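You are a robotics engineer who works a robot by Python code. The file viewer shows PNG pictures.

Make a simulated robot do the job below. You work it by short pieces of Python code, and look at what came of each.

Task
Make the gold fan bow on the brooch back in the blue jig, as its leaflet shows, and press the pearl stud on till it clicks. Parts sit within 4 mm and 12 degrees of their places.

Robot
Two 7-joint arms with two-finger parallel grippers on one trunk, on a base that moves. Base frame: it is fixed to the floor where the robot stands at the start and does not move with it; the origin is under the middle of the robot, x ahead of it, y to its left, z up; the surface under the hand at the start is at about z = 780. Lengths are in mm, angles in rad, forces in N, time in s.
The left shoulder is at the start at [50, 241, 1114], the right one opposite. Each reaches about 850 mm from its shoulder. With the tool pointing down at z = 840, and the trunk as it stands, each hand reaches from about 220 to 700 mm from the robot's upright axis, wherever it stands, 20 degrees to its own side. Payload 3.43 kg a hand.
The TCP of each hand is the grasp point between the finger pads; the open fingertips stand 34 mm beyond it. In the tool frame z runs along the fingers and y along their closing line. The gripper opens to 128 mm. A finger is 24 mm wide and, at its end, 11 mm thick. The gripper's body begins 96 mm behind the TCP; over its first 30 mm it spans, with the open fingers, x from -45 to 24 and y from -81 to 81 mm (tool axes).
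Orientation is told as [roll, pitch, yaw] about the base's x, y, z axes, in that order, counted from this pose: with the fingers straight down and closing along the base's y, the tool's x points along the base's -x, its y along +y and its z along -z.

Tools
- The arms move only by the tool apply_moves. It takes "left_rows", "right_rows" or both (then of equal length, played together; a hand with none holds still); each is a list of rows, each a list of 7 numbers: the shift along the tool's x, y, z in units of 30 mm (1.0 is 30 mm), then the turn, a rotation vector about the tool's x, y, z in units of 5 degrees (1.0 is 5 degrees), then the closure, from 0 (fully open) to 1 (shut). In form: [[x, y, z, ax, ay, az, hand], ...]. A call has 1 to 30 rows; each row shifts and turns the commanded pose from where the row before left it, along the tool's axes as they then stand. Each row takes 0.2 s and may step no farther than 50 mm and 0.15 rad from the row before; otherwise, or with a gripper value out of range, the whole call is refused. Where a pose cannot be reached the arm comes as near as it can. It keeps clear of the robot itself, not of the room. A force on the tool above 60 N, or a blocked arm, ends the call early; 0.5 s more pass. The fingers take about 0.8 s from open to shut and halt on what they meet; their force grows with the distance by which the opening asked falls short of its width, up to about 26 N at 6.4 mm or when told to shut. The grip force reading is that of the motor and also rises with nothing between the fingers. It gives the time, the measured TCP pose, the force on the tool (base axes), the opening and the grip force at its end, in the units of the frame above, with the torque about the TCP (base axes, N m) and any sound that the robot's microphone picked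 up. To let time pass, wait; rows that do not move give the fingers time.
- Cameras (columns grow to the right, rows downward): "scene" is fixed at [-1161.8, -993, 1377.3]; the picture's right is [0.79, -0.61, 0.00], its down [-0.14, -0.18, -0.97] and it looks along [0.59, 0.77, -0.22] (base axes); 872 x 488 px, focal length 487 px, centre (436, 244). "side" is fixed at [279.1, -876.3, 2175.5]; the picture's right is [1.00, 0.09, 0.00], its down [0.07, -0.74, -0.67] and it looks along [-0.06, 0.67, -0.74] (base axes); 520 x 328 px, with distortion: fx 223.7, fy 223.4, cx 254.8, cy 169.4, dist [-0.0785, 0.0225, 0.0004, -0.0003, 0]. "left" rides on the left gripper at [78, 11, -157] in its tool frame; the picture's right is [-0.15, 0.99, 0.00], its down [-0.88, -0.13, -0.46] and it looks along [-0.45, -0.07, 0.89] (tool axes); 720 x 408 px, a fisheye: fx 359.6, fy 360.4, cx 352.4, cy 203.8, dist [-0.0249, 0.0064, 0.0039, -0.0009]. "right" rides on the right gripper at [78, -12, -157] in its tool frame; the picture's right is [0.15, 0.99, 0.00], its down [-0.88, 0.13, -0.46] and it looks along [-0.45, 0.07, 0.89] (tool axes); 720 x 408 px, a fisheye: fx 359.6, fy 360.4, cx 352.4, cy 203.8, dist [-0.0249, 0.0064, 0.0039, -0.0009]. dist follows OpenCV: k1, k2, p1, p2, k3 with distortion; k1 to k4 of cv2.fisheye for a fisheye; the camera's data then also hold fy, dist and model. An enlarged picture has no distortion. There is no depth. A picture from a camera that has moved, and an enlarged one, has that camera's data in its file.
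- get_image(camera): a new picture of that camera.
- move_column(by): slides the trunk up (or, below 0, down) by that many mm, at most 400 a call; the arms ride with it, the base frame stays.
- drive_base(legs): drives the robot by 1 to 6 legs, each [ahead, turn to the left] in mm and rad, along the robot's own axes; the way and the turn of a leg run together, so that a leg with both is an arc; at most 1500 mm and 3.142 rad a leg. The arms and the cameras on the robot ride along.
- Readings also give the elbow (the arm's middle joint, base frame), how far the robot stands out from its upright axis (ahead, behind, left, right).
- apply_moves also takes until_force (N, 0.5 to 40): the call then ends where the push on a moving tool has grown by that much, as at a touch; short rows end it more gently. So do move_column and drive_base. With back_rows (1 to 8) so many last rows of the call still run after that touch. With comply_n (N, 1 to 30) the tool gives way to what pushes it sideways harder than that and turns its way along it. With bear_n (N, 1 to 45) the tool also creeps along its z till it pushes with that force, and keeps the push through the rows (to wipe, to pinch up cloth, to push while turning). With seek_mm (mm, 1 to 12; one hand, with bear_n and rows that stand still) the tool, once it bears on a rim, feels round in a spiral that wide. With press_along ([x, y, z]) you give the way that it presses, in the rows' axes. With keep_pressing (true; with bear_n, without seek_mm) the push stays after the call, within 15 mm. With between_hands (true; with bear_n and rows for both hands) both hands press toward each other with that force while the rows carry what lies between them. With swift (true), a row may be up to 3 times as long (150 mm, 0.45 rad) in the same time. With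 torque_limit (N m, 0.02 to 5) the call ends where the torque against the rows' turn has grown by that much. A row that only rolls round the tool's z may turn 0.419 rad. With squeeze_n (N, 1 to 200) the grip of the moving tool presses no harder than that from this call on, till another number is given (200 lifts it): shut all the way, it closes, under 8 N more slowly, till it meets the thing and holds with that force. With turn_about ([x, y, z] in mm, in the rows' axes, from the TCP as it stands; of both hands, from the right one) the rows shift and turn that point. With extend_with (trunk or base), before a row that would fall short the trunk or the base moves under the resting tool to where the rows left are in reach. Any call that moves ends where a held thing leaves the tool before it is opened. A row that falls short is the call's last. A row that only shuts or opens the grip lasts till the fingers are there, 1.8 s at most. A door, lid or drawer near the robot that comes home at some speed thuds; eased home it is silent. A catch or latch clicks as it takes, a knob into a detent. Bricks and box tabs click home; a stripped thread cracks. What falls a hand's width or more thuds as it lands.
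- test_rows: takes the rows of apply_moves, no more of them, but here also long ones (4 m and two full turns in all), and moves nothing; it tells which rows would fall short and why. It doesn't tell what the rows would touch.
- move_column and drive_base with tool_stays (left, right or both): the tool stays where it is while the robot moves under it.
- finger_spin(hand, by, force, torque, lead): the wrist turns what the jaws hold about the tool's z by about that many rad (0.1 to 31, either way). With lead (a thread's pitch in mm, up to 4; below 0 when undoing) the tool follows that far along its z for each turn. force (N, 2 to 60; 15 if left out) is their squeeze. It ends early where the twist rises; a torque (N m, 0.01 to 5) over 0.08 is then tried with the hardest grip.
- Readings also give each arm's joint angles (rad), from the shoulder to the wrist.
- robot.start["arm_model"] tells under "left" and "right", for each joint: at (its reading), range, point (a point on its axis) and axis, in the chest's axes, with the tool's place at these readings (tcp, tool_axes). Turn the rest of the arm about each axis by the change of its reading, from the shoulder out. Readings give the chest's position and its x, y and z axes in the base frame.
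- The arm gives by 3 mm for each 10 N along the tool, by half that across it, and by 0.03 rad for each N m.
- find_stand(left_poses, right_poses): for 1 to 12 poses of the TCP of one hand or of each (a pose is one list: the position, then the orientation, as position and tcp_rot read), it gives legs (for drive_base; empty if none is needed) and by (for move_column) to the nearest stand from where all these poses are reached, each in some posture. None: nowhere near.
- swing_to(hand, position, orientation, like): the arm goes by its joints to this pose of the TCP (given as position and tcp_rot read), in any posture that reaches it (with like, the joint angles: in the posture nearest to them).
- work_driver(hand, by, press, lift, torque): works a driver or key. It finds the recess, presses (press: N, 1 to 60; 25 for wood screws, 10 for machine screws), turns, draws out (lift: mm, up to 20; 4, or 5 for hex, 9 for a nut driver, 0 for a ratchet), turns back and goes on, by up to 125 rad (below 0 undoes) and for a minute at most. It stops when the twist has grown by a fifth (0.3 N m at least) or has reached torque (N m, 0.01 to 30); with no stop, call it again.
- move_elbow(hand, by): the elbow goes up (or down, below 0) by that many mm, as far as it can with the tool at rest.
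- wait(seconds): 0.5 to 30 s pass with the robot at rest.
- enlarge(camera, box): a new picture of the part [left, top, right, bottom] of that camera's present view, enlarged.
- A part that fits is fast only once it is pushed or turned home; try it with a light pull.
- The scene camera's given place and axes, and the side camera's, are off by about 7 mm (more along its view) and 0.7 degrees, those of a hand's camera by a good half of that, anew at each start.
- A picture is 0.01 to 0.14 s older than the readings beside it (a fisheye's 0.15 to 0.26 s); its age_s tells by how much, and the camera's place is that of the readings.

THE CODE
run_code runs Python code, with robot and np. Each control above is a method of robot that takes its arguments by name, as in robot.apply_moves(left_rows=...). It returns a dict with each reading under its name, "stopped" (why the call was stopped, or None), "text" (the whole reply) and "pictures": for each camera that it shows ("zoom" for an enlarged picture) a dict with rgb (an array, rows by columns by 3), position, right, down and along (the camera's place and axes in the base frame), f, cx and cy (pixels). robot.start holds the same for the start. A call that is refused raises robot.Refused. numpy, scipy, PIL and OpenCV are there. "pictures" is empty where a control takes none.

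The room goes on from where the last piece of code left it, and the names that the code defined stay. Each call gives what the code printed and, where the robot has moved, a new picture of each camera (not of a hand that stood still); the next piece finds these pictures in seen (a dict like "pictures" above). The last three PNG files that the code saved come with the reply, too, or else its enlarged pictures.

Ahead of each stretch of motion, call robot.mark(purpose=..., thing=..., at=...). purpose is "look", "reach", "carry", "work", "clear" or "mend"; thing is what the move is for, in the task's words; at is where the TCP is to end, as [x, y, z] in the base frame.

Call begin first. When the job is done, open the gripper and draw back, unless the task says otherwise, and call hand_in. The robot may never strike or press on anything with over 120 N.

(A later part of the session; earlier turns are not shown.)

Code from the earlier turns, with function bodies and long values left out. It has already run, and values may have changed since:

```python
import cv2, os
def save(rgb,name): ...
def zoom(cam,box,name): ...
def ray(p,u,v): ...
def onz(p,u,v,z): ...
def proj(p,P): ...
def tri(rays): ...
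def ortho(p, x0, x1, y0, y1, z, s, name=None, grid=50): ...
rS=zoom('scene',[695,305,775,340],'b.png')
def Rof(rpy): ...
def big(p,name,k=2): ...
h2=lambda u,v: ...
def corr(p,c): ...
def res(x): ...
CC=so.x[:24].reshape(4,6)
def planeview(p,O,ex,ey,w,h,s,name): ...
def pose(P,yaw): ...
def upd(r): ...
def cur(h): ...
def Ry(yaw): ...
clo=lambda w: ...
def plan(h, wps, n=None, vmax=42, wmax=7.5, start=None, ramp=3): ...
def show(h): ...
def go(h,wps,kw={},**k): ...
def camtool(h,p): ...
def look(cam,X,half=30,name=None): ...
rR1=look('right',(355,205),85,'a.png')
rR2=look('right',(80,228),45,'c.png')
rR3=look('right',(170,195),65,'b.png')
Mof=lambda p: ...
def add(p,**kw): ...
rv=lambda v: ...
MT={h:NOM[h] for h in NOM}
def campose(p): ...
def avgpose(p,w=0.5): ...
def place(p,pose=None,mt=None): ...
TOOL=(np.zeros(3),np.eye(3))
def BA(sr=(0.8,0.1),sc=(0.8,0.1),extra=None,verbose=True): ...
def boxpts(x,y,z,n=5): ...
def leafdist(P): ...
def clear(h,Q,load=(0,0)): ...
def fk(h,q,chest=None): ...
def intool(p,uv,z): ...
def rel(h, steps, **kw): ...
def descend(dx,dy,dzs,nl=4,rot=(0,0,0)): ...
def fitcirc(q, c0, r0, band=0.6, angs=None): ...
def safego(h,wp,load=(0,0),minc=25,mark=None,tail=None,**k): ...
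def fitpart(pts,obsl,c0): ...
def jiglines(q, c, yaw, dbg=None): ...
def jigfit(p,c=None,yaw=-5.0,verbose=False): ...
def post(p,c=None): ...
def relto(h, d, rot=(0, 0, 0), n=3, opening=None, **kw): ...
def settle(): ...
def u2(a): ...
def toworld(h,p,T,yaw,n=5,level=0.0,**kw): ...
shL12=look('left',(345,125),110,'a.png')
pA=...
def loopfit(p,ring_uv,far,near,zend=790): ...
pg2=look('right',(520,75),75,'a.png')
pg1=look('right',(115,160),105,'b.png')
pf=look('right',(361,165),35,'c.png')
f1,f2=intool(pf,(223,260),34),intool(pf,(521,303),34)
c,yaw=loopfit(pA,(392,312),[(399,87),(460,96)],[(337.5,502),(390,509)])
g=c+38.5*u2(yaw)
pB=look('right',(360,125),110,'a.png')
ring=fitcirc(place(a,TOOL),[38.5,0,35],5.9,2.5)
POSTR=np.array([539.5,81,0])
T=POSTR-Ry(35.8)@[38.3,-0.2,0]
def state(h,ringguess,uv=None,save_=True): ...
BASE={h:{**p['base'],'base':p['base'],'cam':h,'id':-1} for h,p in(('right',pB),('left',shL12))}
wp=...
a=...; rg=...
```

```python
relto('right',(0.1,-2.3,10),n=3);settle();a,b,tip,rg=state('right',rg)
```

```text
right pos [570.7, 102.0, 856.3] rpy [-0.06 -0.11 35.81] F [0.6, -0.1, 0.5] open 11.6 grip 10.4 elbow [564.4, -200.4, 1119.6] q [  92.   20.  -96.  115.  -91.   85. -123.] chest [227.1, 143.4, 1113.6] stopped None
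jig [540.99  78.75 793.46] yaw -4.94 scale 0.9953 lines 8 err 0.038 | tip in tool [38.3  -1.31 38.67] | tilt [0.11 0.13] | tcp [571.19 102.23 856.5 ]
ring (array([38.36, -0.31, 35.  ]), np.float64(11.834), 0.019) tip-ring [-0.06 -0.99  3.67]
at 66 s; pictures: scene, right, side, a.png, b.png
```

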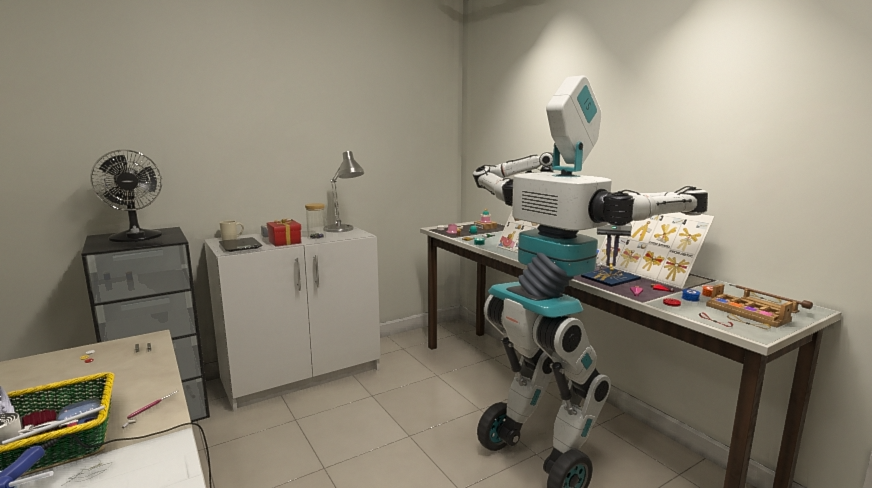

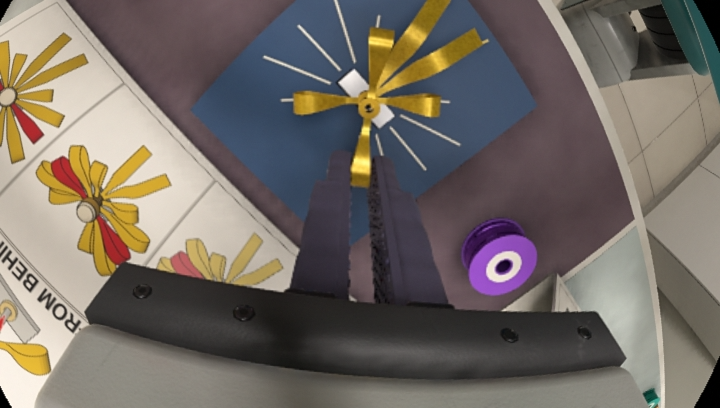

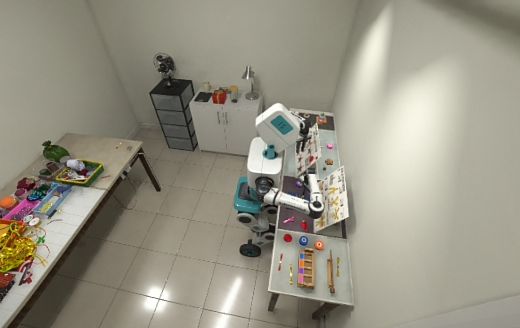

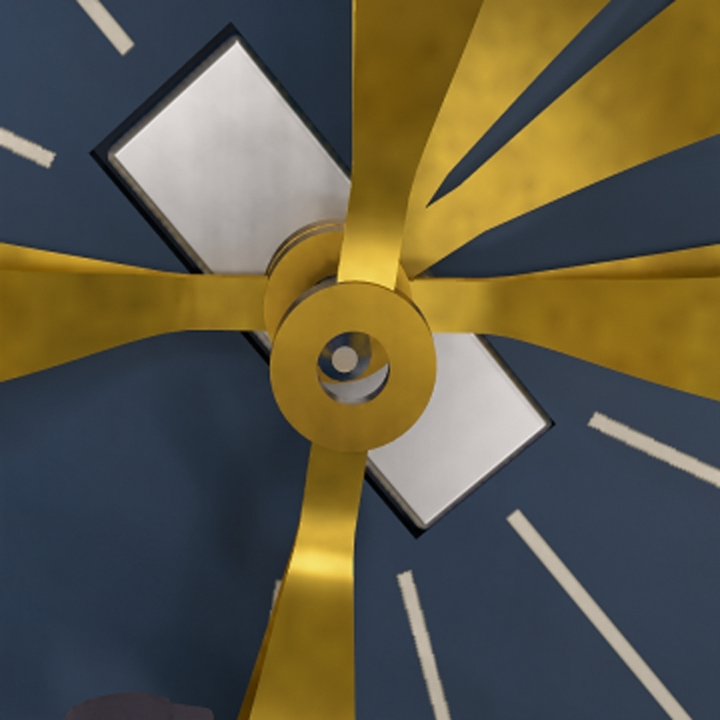

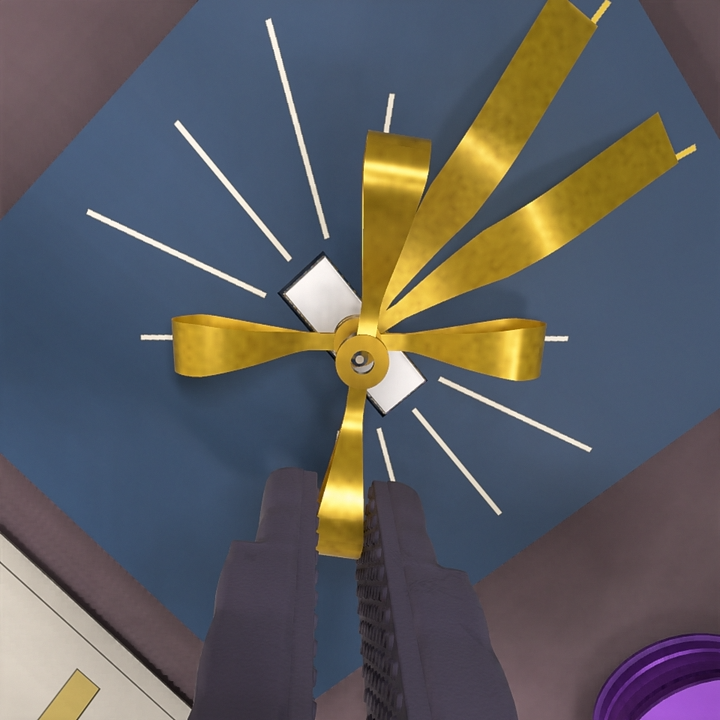

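```python
e=intool(a,(344.5,359),tip[2])-rg;print(e)
rel('right',[(e[0],e[1]-0.1,1.5),(0,0,2),(0,0,2),(0,0,2.5),(0,0,3.5),(0,0,4),(0,0,3),(0,0,2)],until_force=3);settle()
a,b,tip,rg2=state('right',rg);sc8=zoom('scene',[580,252,640,290],'c.png')
```

```text
[-0.21 -0.43  3.67]
right pos [571.5, 101.3, 835.9] rpy [ 0.06 -0.11 35.7 ] F [-0.7, 0.3, 0.5] open 11.6 grip 11.0 elbow [566.5, -197.7, 1111.7] q [  90.   20.  -98.  114.  -94.   83. -123.] chest [227.0, 143.5, 1113.6] stopped None
jig [540.73  79.89 793.66] yaw -4.9 scale 0.9958 lines 6 err 0.029 | tip in tool [38.27  0.39 17.99] | tilt [0.12 0.07] | tcp [571.97 101.93 836.03]
ring (array([38.35, -0.31, 35.  ]), np.float64(11.814), 0.017) tip-ring [ -0.08   0.7  -17.01]
c.png (488, 872, 3) 6249.1
at 69 s; pictures: scene, right, side, a.png, b.png, c.png
```

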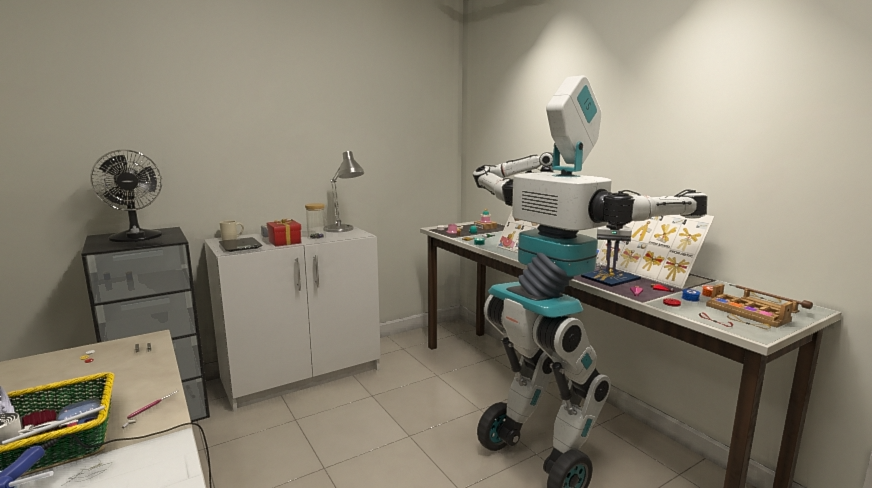

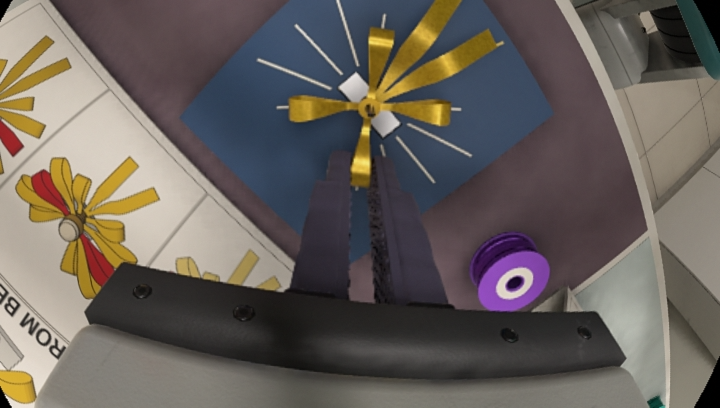

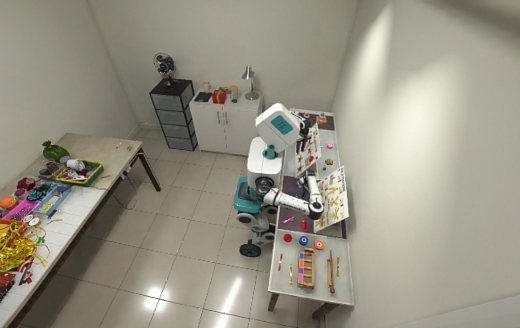

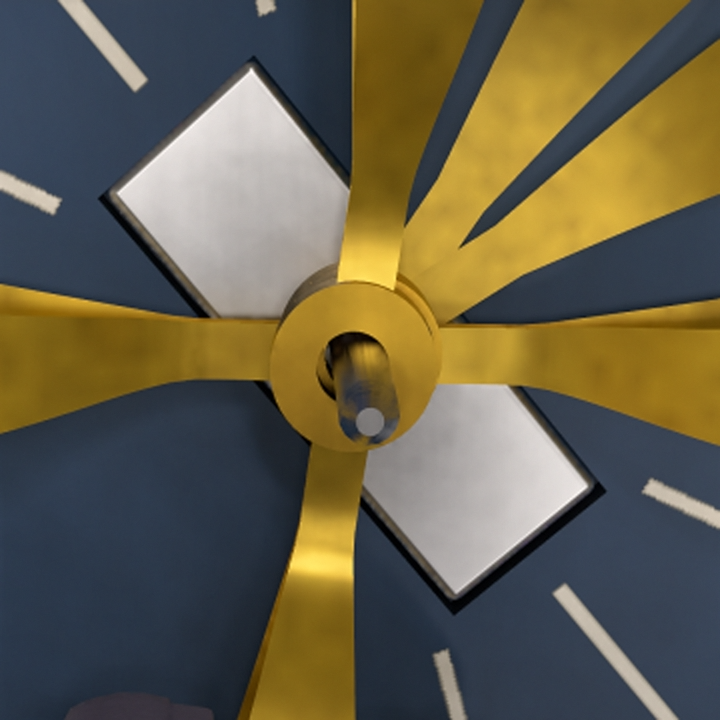

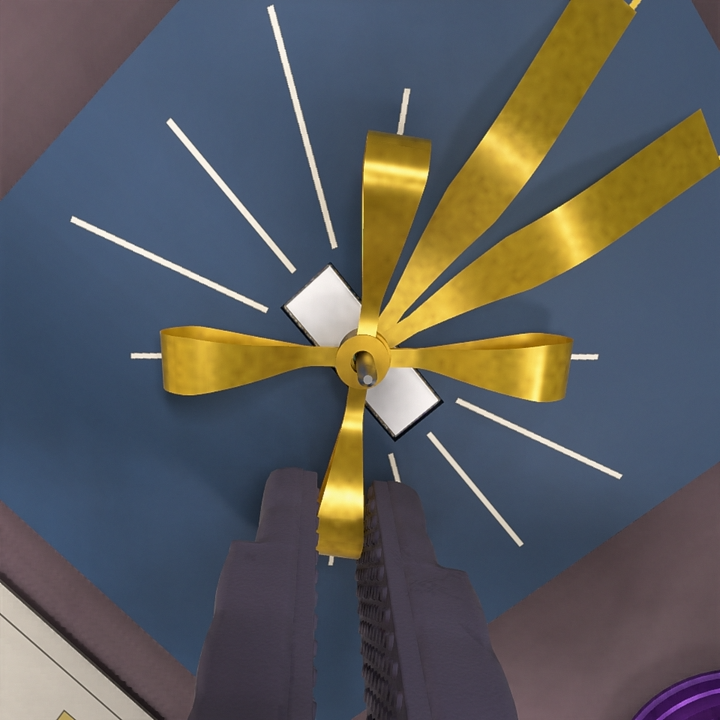

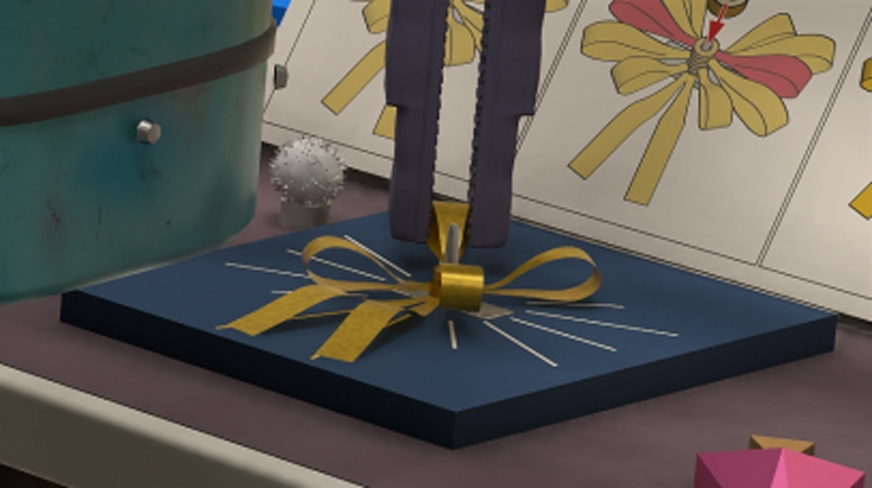

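```python
c1,y1=loopfit(rR3,(412,511),[(460,387),(493,405)],[(322,624),(354,641)],791)
c1b,y1b=loopfit(rR1,(264,528.5),[(357,408),(385,428)],[(150,637),(180,657)],791)
cr,yr=loopfit(rR3,(309,264.5),[(373,146),(406,173)],[(196,361),(232,387)],791)
ortho(place(rR2),730,790,-460,-310,791,6,'c.png',10)
q=corr(rS,CC[2])
for k,yaw,n in(('gold1',y1,'a.png'),('red',yr,'b.png')):
    O=onz(q,*{'gold1':(578,251),'red':(220,229)}[k],783.4)
    ex=u2(yaw);nn=np.array([ex[1],-ex[0],0])
    im=planeview(q,O+6*nn-70*ex+[0,0,25-2.4],ex,np.array([0,0,-1.]),140,35,7,n)
    for x in range(0,141,10):cv2.line(im,(x*7,0),(x*7,245),(0,255,255),1)
    for z in range(0,36,5):cv2.line(im,(0,z*7),(980,z*7),(0,255,255) if z!=25 else (0,0,255),1)
    save(im,n)
```

```text
ring (array([ 465.19, -450.03,  782.4 ]), np.float64(12.029), 0.116) yaw -90.29930278534805 len 120.78831520691226 mid [ 465.87 -447.06  791.  ] ring in tool [-219.8  -256.13  266.49]
ring (array([ 466.27, -449.71,  782.4 ]), np.float64(11.7), 0.072) yaw -89.22026498637084 len 118.93872758936116 mid [ 465.02 -447.45  791.  ] ring in tool [-209.9    -4.92  267.43]
ring (array([ 401.36, -381.51,  782.4 ]), np.float64(11.677), 0.078) yaw -99.72606167828536 len 106.09133021022775 mid [ 402.59 -378.75  791.  ] ring in tool [-129.11 -279.48  266.28]
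at 69 s; pictures: c.png, a.png, b.png
```

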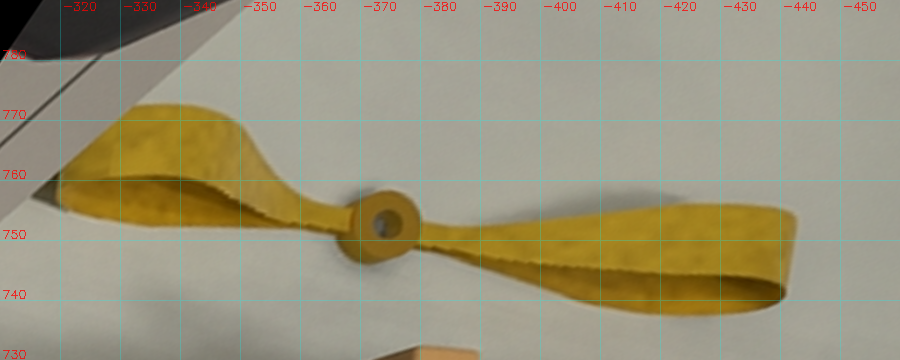

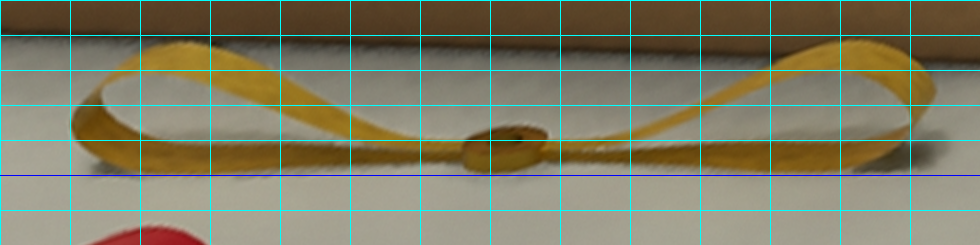

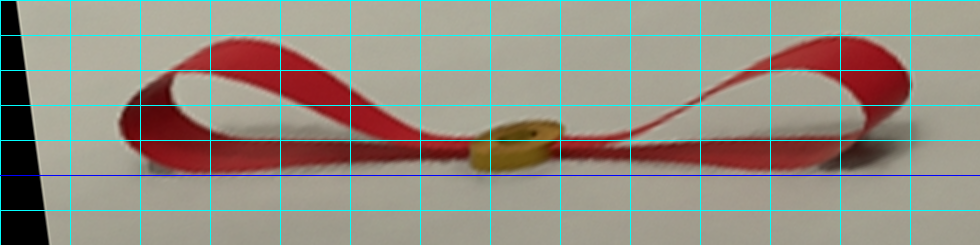

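```python
robot.mark(purpose='clear',thing='second short gold loop',at=[571,101,880])
rel('right',[(0,0.3,0.4,0,0,0,21),(0,0,0)])
g=np.array([468.5,-450.8,0])+57*u2(-90);P=cur('right')[0]
wp=[(P[0],P[1],875,35.7,None),(560,40,920,18,None),(548,-150,935,-30,None),(495,-400,925,-75,None),(g[0],g[1],890,-90,None),(g[0],g[1],855,-90,None)]
if safego('right',wp,mark=('reach','first long gold loop',[g[0],g[1],818]),tail=38,vmax=46,wmax=8):
    settle();pA=look('right',(365,115),115,'a.png')
    sc8=zoom('scene',[580,252,640,290],'c.png');sd=robot.enlarge(camera='side',box=[284,186,314,212])['pictures']['zoom'];ortho(corr(sd,CC[3]),440,620,-10,175,800,4,'b.png',0)
```

```text
right pos [571.3, 101.3, 836.2] rpy [-0.06 -0.11 35.81] F [0.3, 0.7, -0.1] open 21.4 grip 0.0 elbow [566.5, -197.7, 1111.7] q [  90.   20.  -98.  114.  -94.   83. -123.] chest [227.1, 143.4, 1113.6] stopped None
21 [ 57.  72.  89. 100. 106. 110. 115. 113. 109. 106. 103. 107. 130. 161. 196. 229. 269. 296. 317. 311. 306.] every row is in reach
right pos [467.6, -506.1, 854.9] rpy [ -0.29  -0.06 -90.13] F [-0.1, -0.4, -0.2] open 21.4 grip 0.1 elbow [187.4, -398.7, 1100.7] q [  98.  107.  -99.   92.  -92.   88. -107.] chest [227.1, 143.4, 1113.8] stopped None
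c.png (488, 872, 3) 6249.1
at 75 s; pictures: scene, right, side, a.png, c.png, b.png
```

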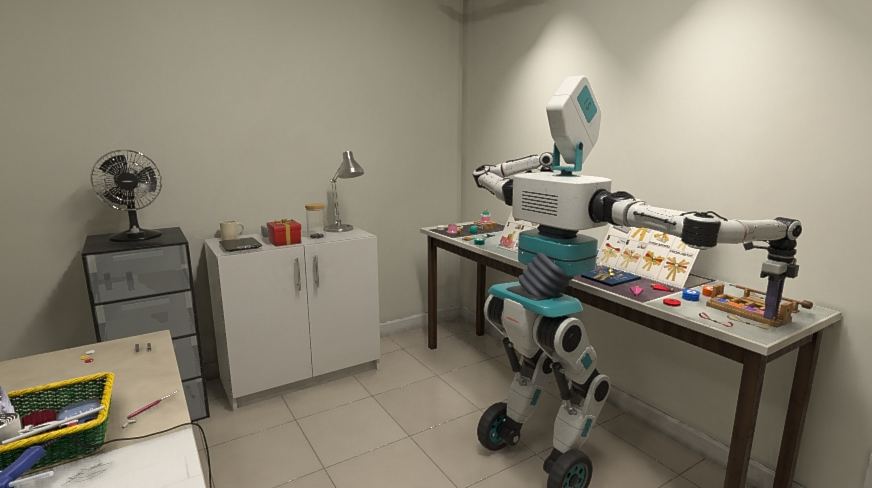

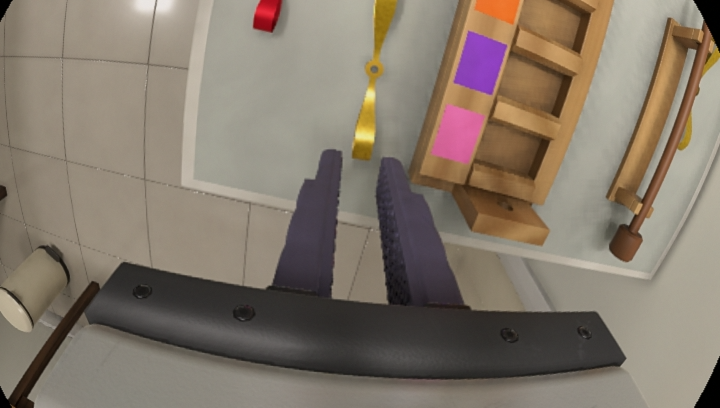

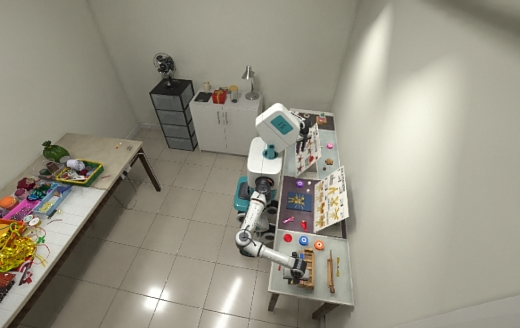

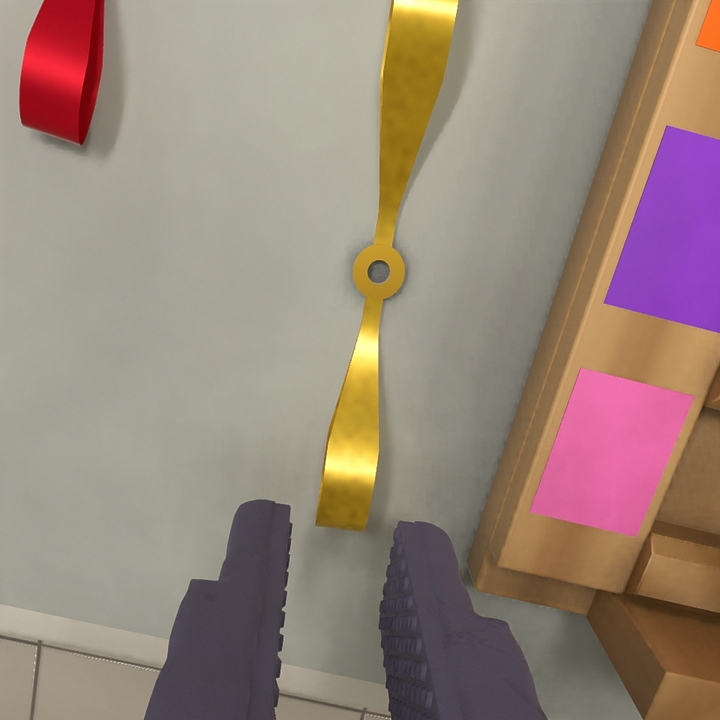

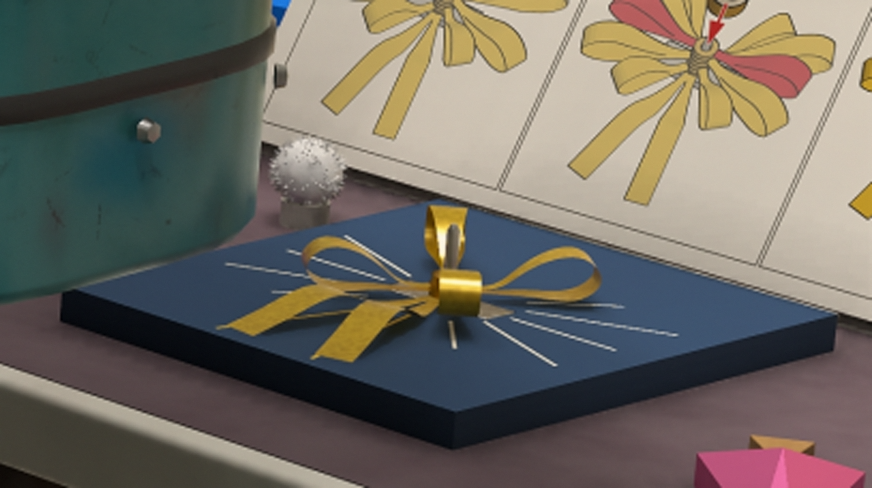

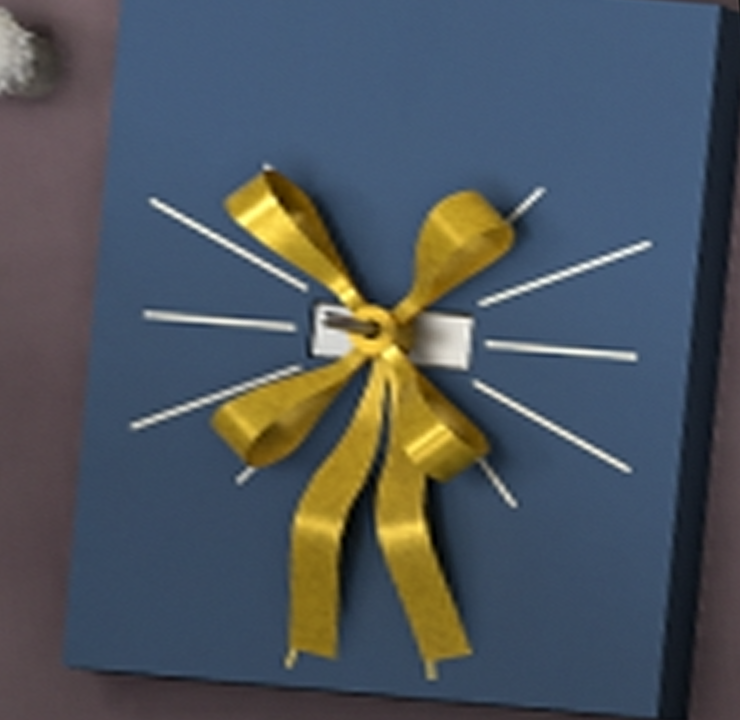

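```python
def halffit(p,ring_uv,near,zend=788):
    q=place(p);c=fitcirc(q,onz(q,*ring_uv,782.4),5.9,0.8);e2=np.mean([onz(q,*u,zend) for u in near],0);d=e2-c[0]
    yaw=np.degrees(np.arctan2(d[1],d[0]));P,R=avgpose(p);print('ring',c,'yaw',yaw,'len',np.linalg.norm(d[:2]),'ring in tool',R.T@(c[0]-P));return c[0],yaw
c,yaw=halffit(pA,(379,271.5),[(316,526),(365,531)])
assert abs(yaw+90)<3
g=c+58*u2(yaw)
toworld('right',pA,(g[0],g[1],818),yaw,n=6)
rel('right',[(0,0,0,0,0,0,0)],squeeze_n=12)
pB=look('right',(365,115),115,'a.png');a=look('right',(375,75),32,'b.png')
ring=fitcirc(place(a,TOOL),[58,0,35],5.9,2.5);print(ring)
```

```text
ring (array([ 468.8 , -450.29,  782.4 ]), np.float64(11.763), 0.027) yaw -89.42047990947916 len 60.056906600191624 ring in tool [56.93  1.45 72.32]
right pos [470.5, -509.2, 816.5] rpy [ -0.46  -0.06 -89.55] F [1.0, -0.5, 0.6] open 21.4 grip 0.0 elbow [199.0, -403.3, 1097.4] q [  99.  106. -107.   90.  -93.   82. -108.] chest [227.0, 143.0, 1115.6] stopped None
right pos [471.0, -509.0, 818.3] rpy [ -0.46   0.06 -88.98] F [-0.2, -0.6, 0.0] open 11.5 grip 12.2 elbow [194.0, -400.0, 1099.4] q [  99.  106. -107.   90.  -92.   82. -108.] chest [227.0, 143.0, 1115.6] stopped None
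(array([58.29, -0.26, 35.  ]), np.float64(11.759), 0.017)
at 78 s; pictures: scene, right, side, a.png, b.png
```

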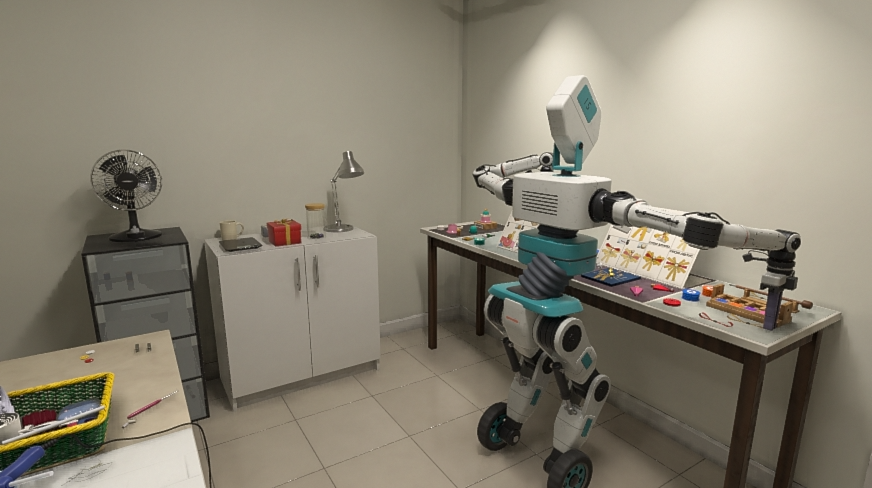

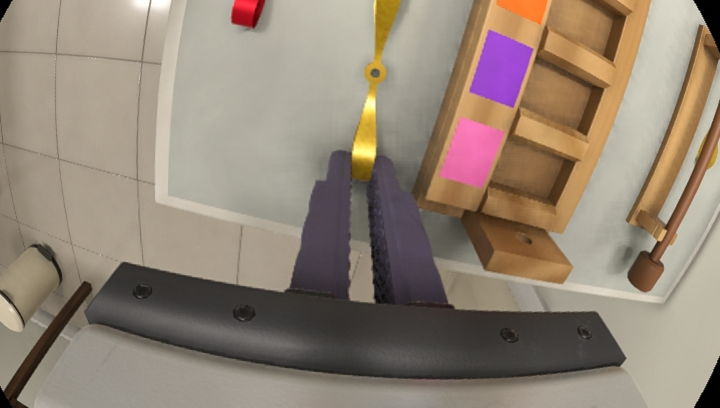

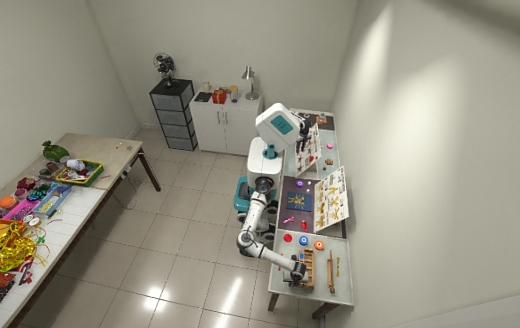

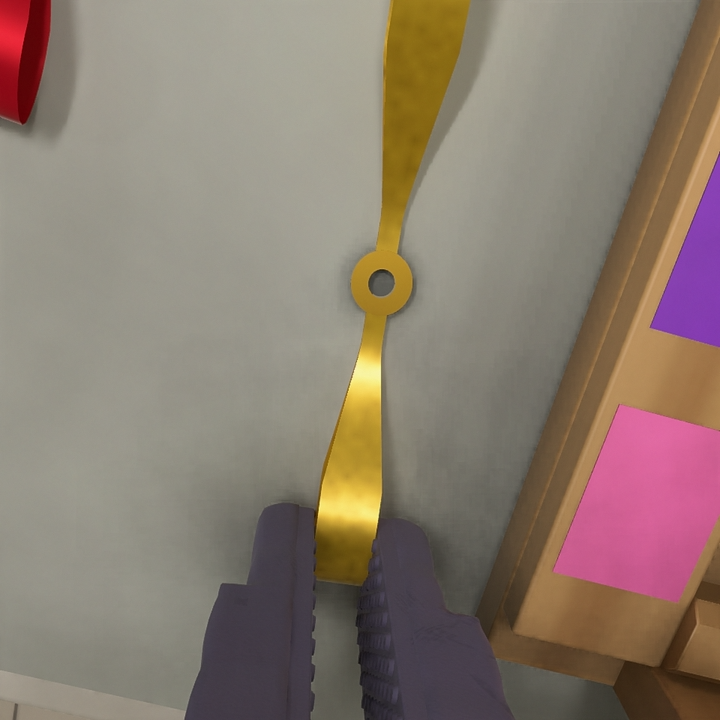

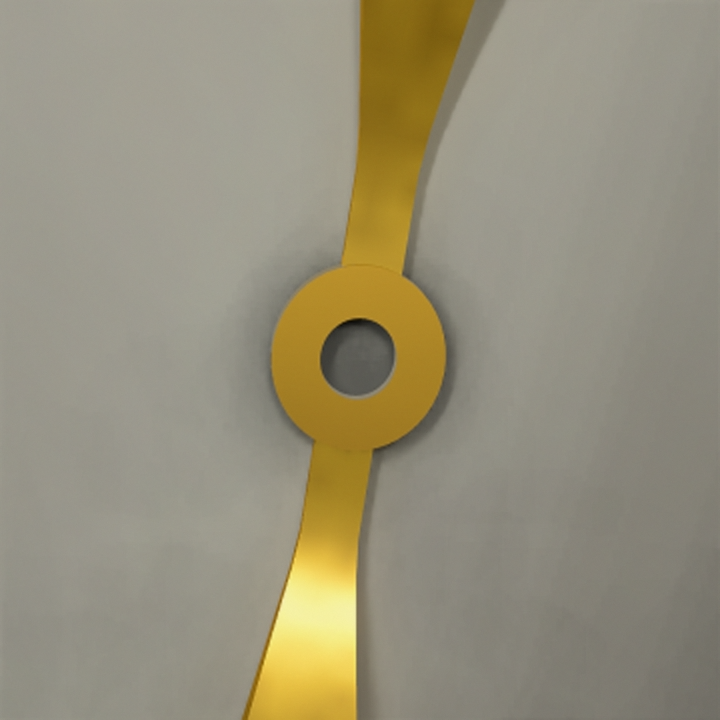

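```python
POSTR=np.array([540.5,79.8,0]);T=POSTR-Ry(-70.55)@[58.3,-0.26,0];print(T);P=cur('right')[0]
wp=[(P[0],P[1],875,-89,None),(495,-410,935,-85,None),(548,-170,945,-76,None),(T[0],T[1]-12,918,-70.55,None),(T[0],T[1],895,-70.55,None),(T[0],T[1],869,-70.55,None)]
if safego('right',wp,(0,118),mark=('carry','first long gold loop',[T[0],T[1],839]),tail=33):
    settle();a,b,tip,rg=state('right',[58.3,-0.26,35.7]);sc8=zoom('scene',[580,252,640,290],'c.png')
```

```text
[560.16  24.91   0.  ]
18 [264. 266. 263. 239. 212. 185. 163. 148. 137. 124. 111. 107. 106. 104. 101.  94.  81.  74.] every row is in reach
right pos [563.5, 24.9, 867.5] rpy [  0.23   0.06 -70.87] F [-0.4, -1.2, -1.1] open 11.5 grip 12.2 elbow [529.7, -274.1, 1133.1] q [ 94.  36. -97. 125. -90.  84. -22.] chest [226.9, 142.9, 1115.5] stopped None
jig [539.47  81.18 793.48] yaw -4.99 scale 0.9956 lines 4 err 0.015 | tip in tool [60.73 -4.43 49.76] | tilt [-0.05 -0.27] | tcp [563.33  25.13 867.5 ]
ring (array([58.2 , -0.26, 35.7 ]), np.float64(11.794), 0.016) tip-ring [ 2.53 -4.18 14.06]
c.png (488, 872, 3) 6249.1
at 82 s; pictures: scene, right, side, a.png, b.png, c.png
```

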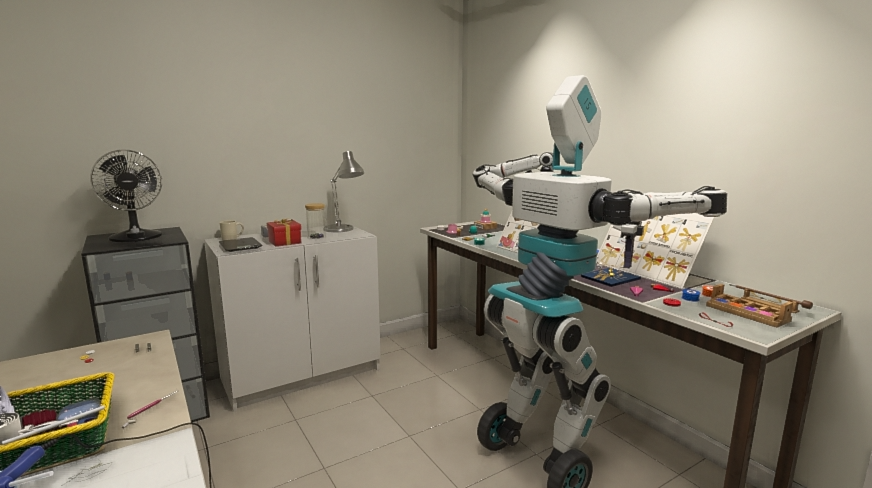

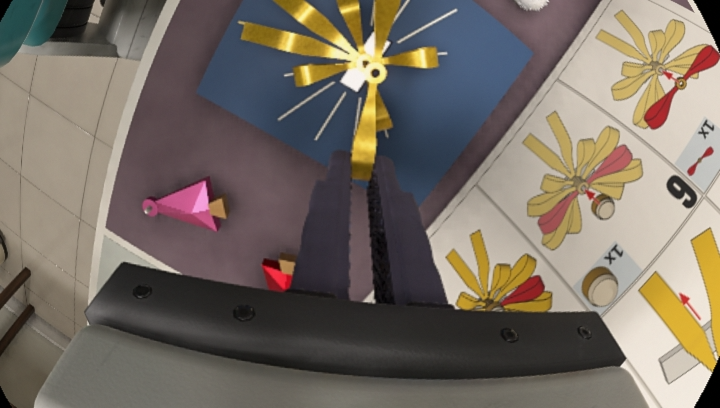

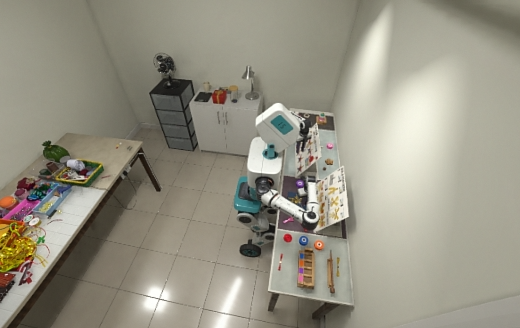

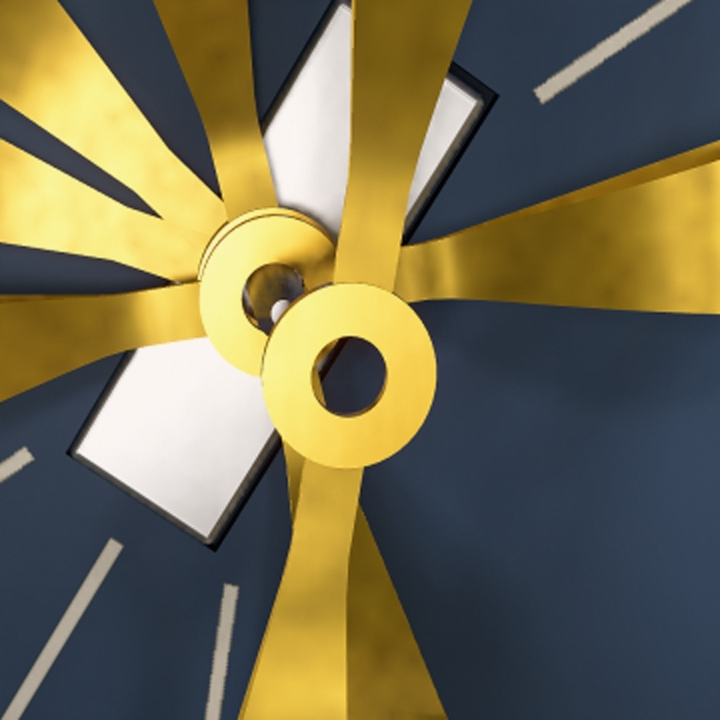

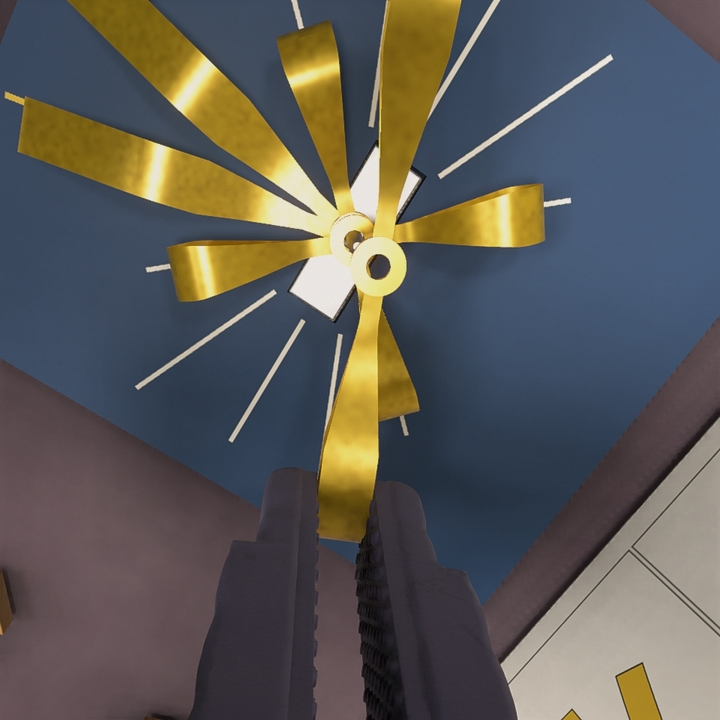

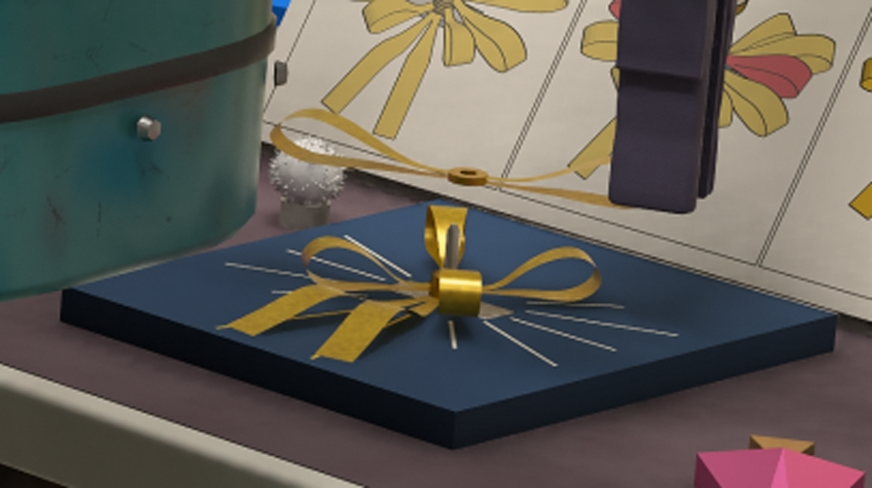

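```python
e=intool(a,(283.5,312),tip[2])-rg;print(e)
relto('right',(e[0],e[1],10.2),n=3);settle();a,b,tip,rg=state('right',rg)
```

```text
[ 2.22 -4.35 14.06]
right pos [558.6, 26.3, 857.3] rpy [  0.23   0.06 -70.87] F [-0.4, 0.6, -0.1] open 11.5 grip 12.9 elbow [527.6, -268.9, 1124.7] q [ 93.  36. -98. 126. -92.  84. -21.] chest [227.0, 143.0, 1115.5] stopped None
jig [540.33  81.08 793.52] yaw -5.05 scale 0.9956 lines 5 err 0.024 | tip in tool [58.03  0.64 40.43] | tilt [-0.06 -0.27] | tcp [558.52  25.92 858.19]
ring (array([58.21, -0.25, 35.7 ]), np.float64(11.786), 0.016) tip-ring [-0.18  0.89  4.73]
at 84 s; pictures: scene, right, side, a.png, b.png
```

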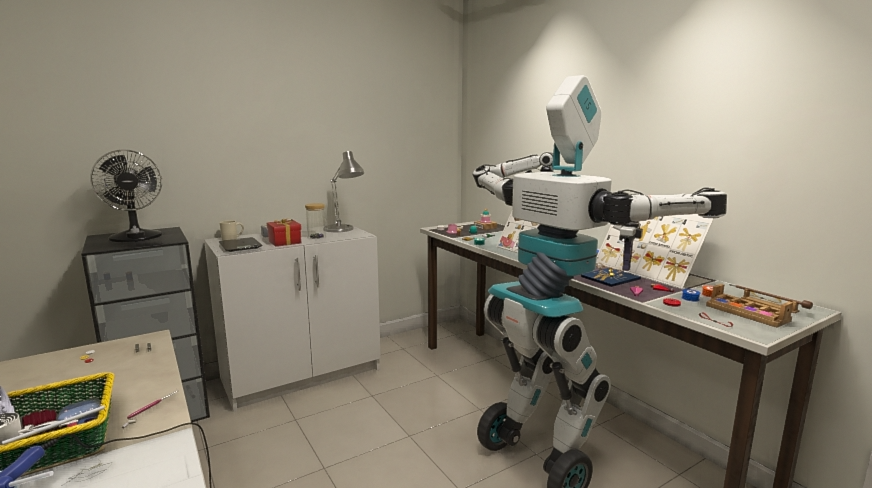

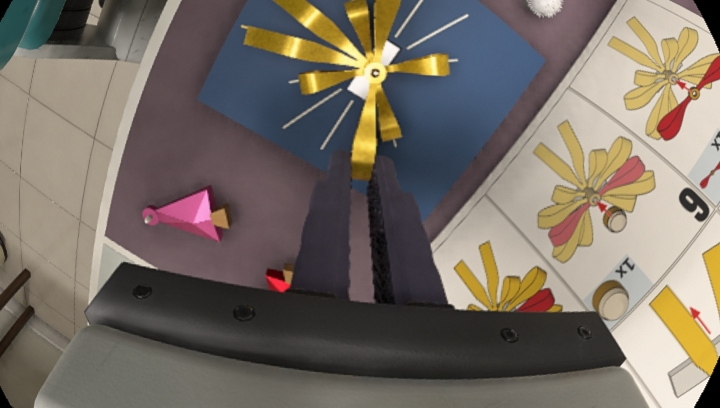

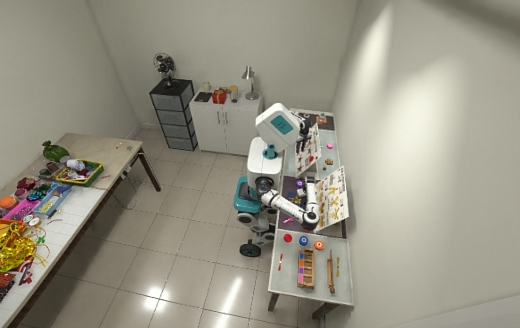

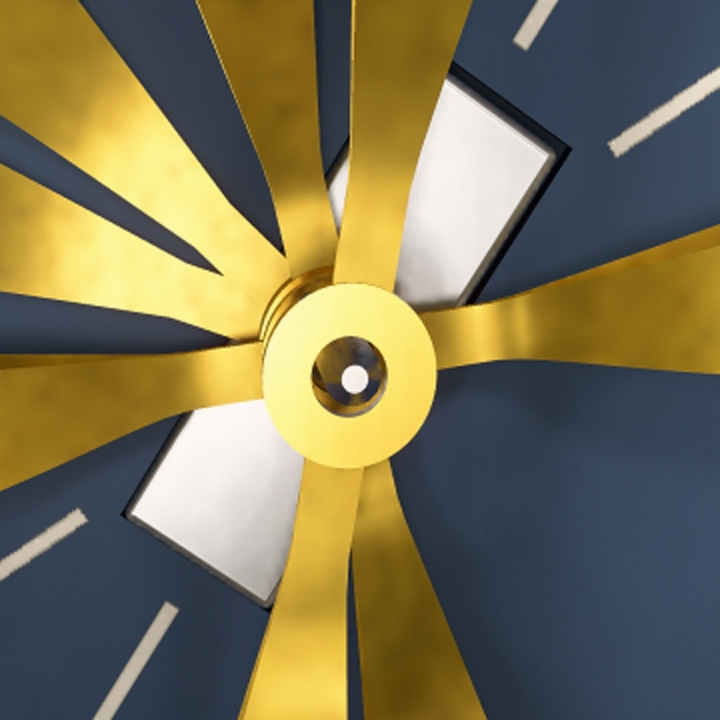

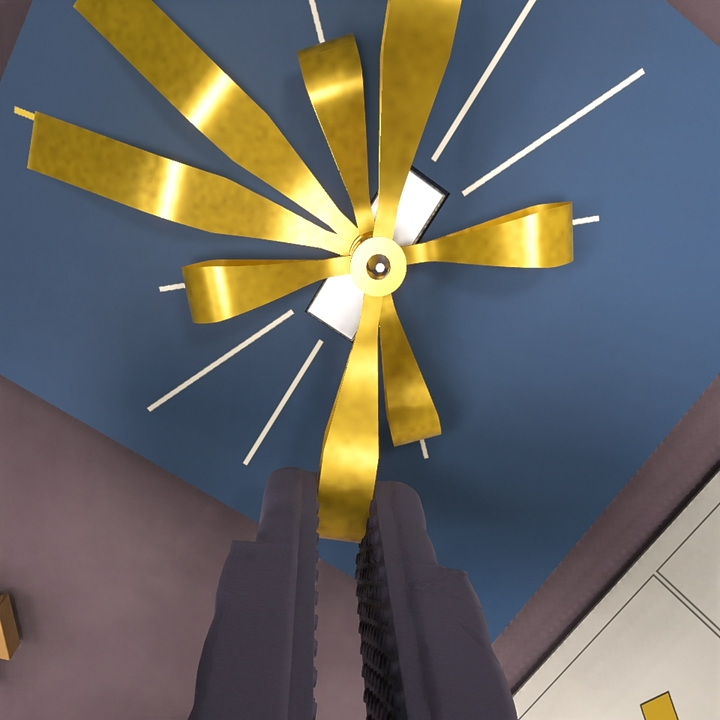

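```python
e=intool(a,(355,380),tip[2])-rg;k=intool(b,(393,446),55);print(e,k)
assert k[0]-e[0]>14
rel('right',[(e[0]*0.8,e[1]*0.8,1.5),(0,0,2),(0,0,2),(0,0,2.5),(0,0,3),(0,0,3.5),(0,0,2.5),(0,0,2)],until_force=3);settle()
a,b,tip,rg2=state('right',rg);sc8=zoom('scene',[580,252,640,290],'c.png')
```

```text
[-0.62  0.8   4.73] [14.8  12.38 55.  ]
right pos [558.1, 25.8, 839.9] rpy [  0.23   0.06 -70.87] F [0.1, 0.7, 0.2] open 11.5 grip 12.1 elbow [529.1, -272.6, 1117.0] q [ 91.  36. -99. 125. -95.  82. -21.] chest [227.0, 143.0, 1115.5] stopped None
jig [539.41  81.61 793.7 ] yaw -5.0 scale 0.9961 lines 4 err 0.021 | tip in tool [58.16  0.58 21.93] | tilt [-0.1  -0.25] | tcp [557.83  26.4  839.83]
ring (array([58.17, -0.22, 35.7 ]), np.float64(11.806), 0.021) tip-ring [ -0.01   0.8  -13.77]
c.png (488, 872, 3) 6249.1
at 86 s; pictures: scene, right, side, a.png, b.png, c.png
```

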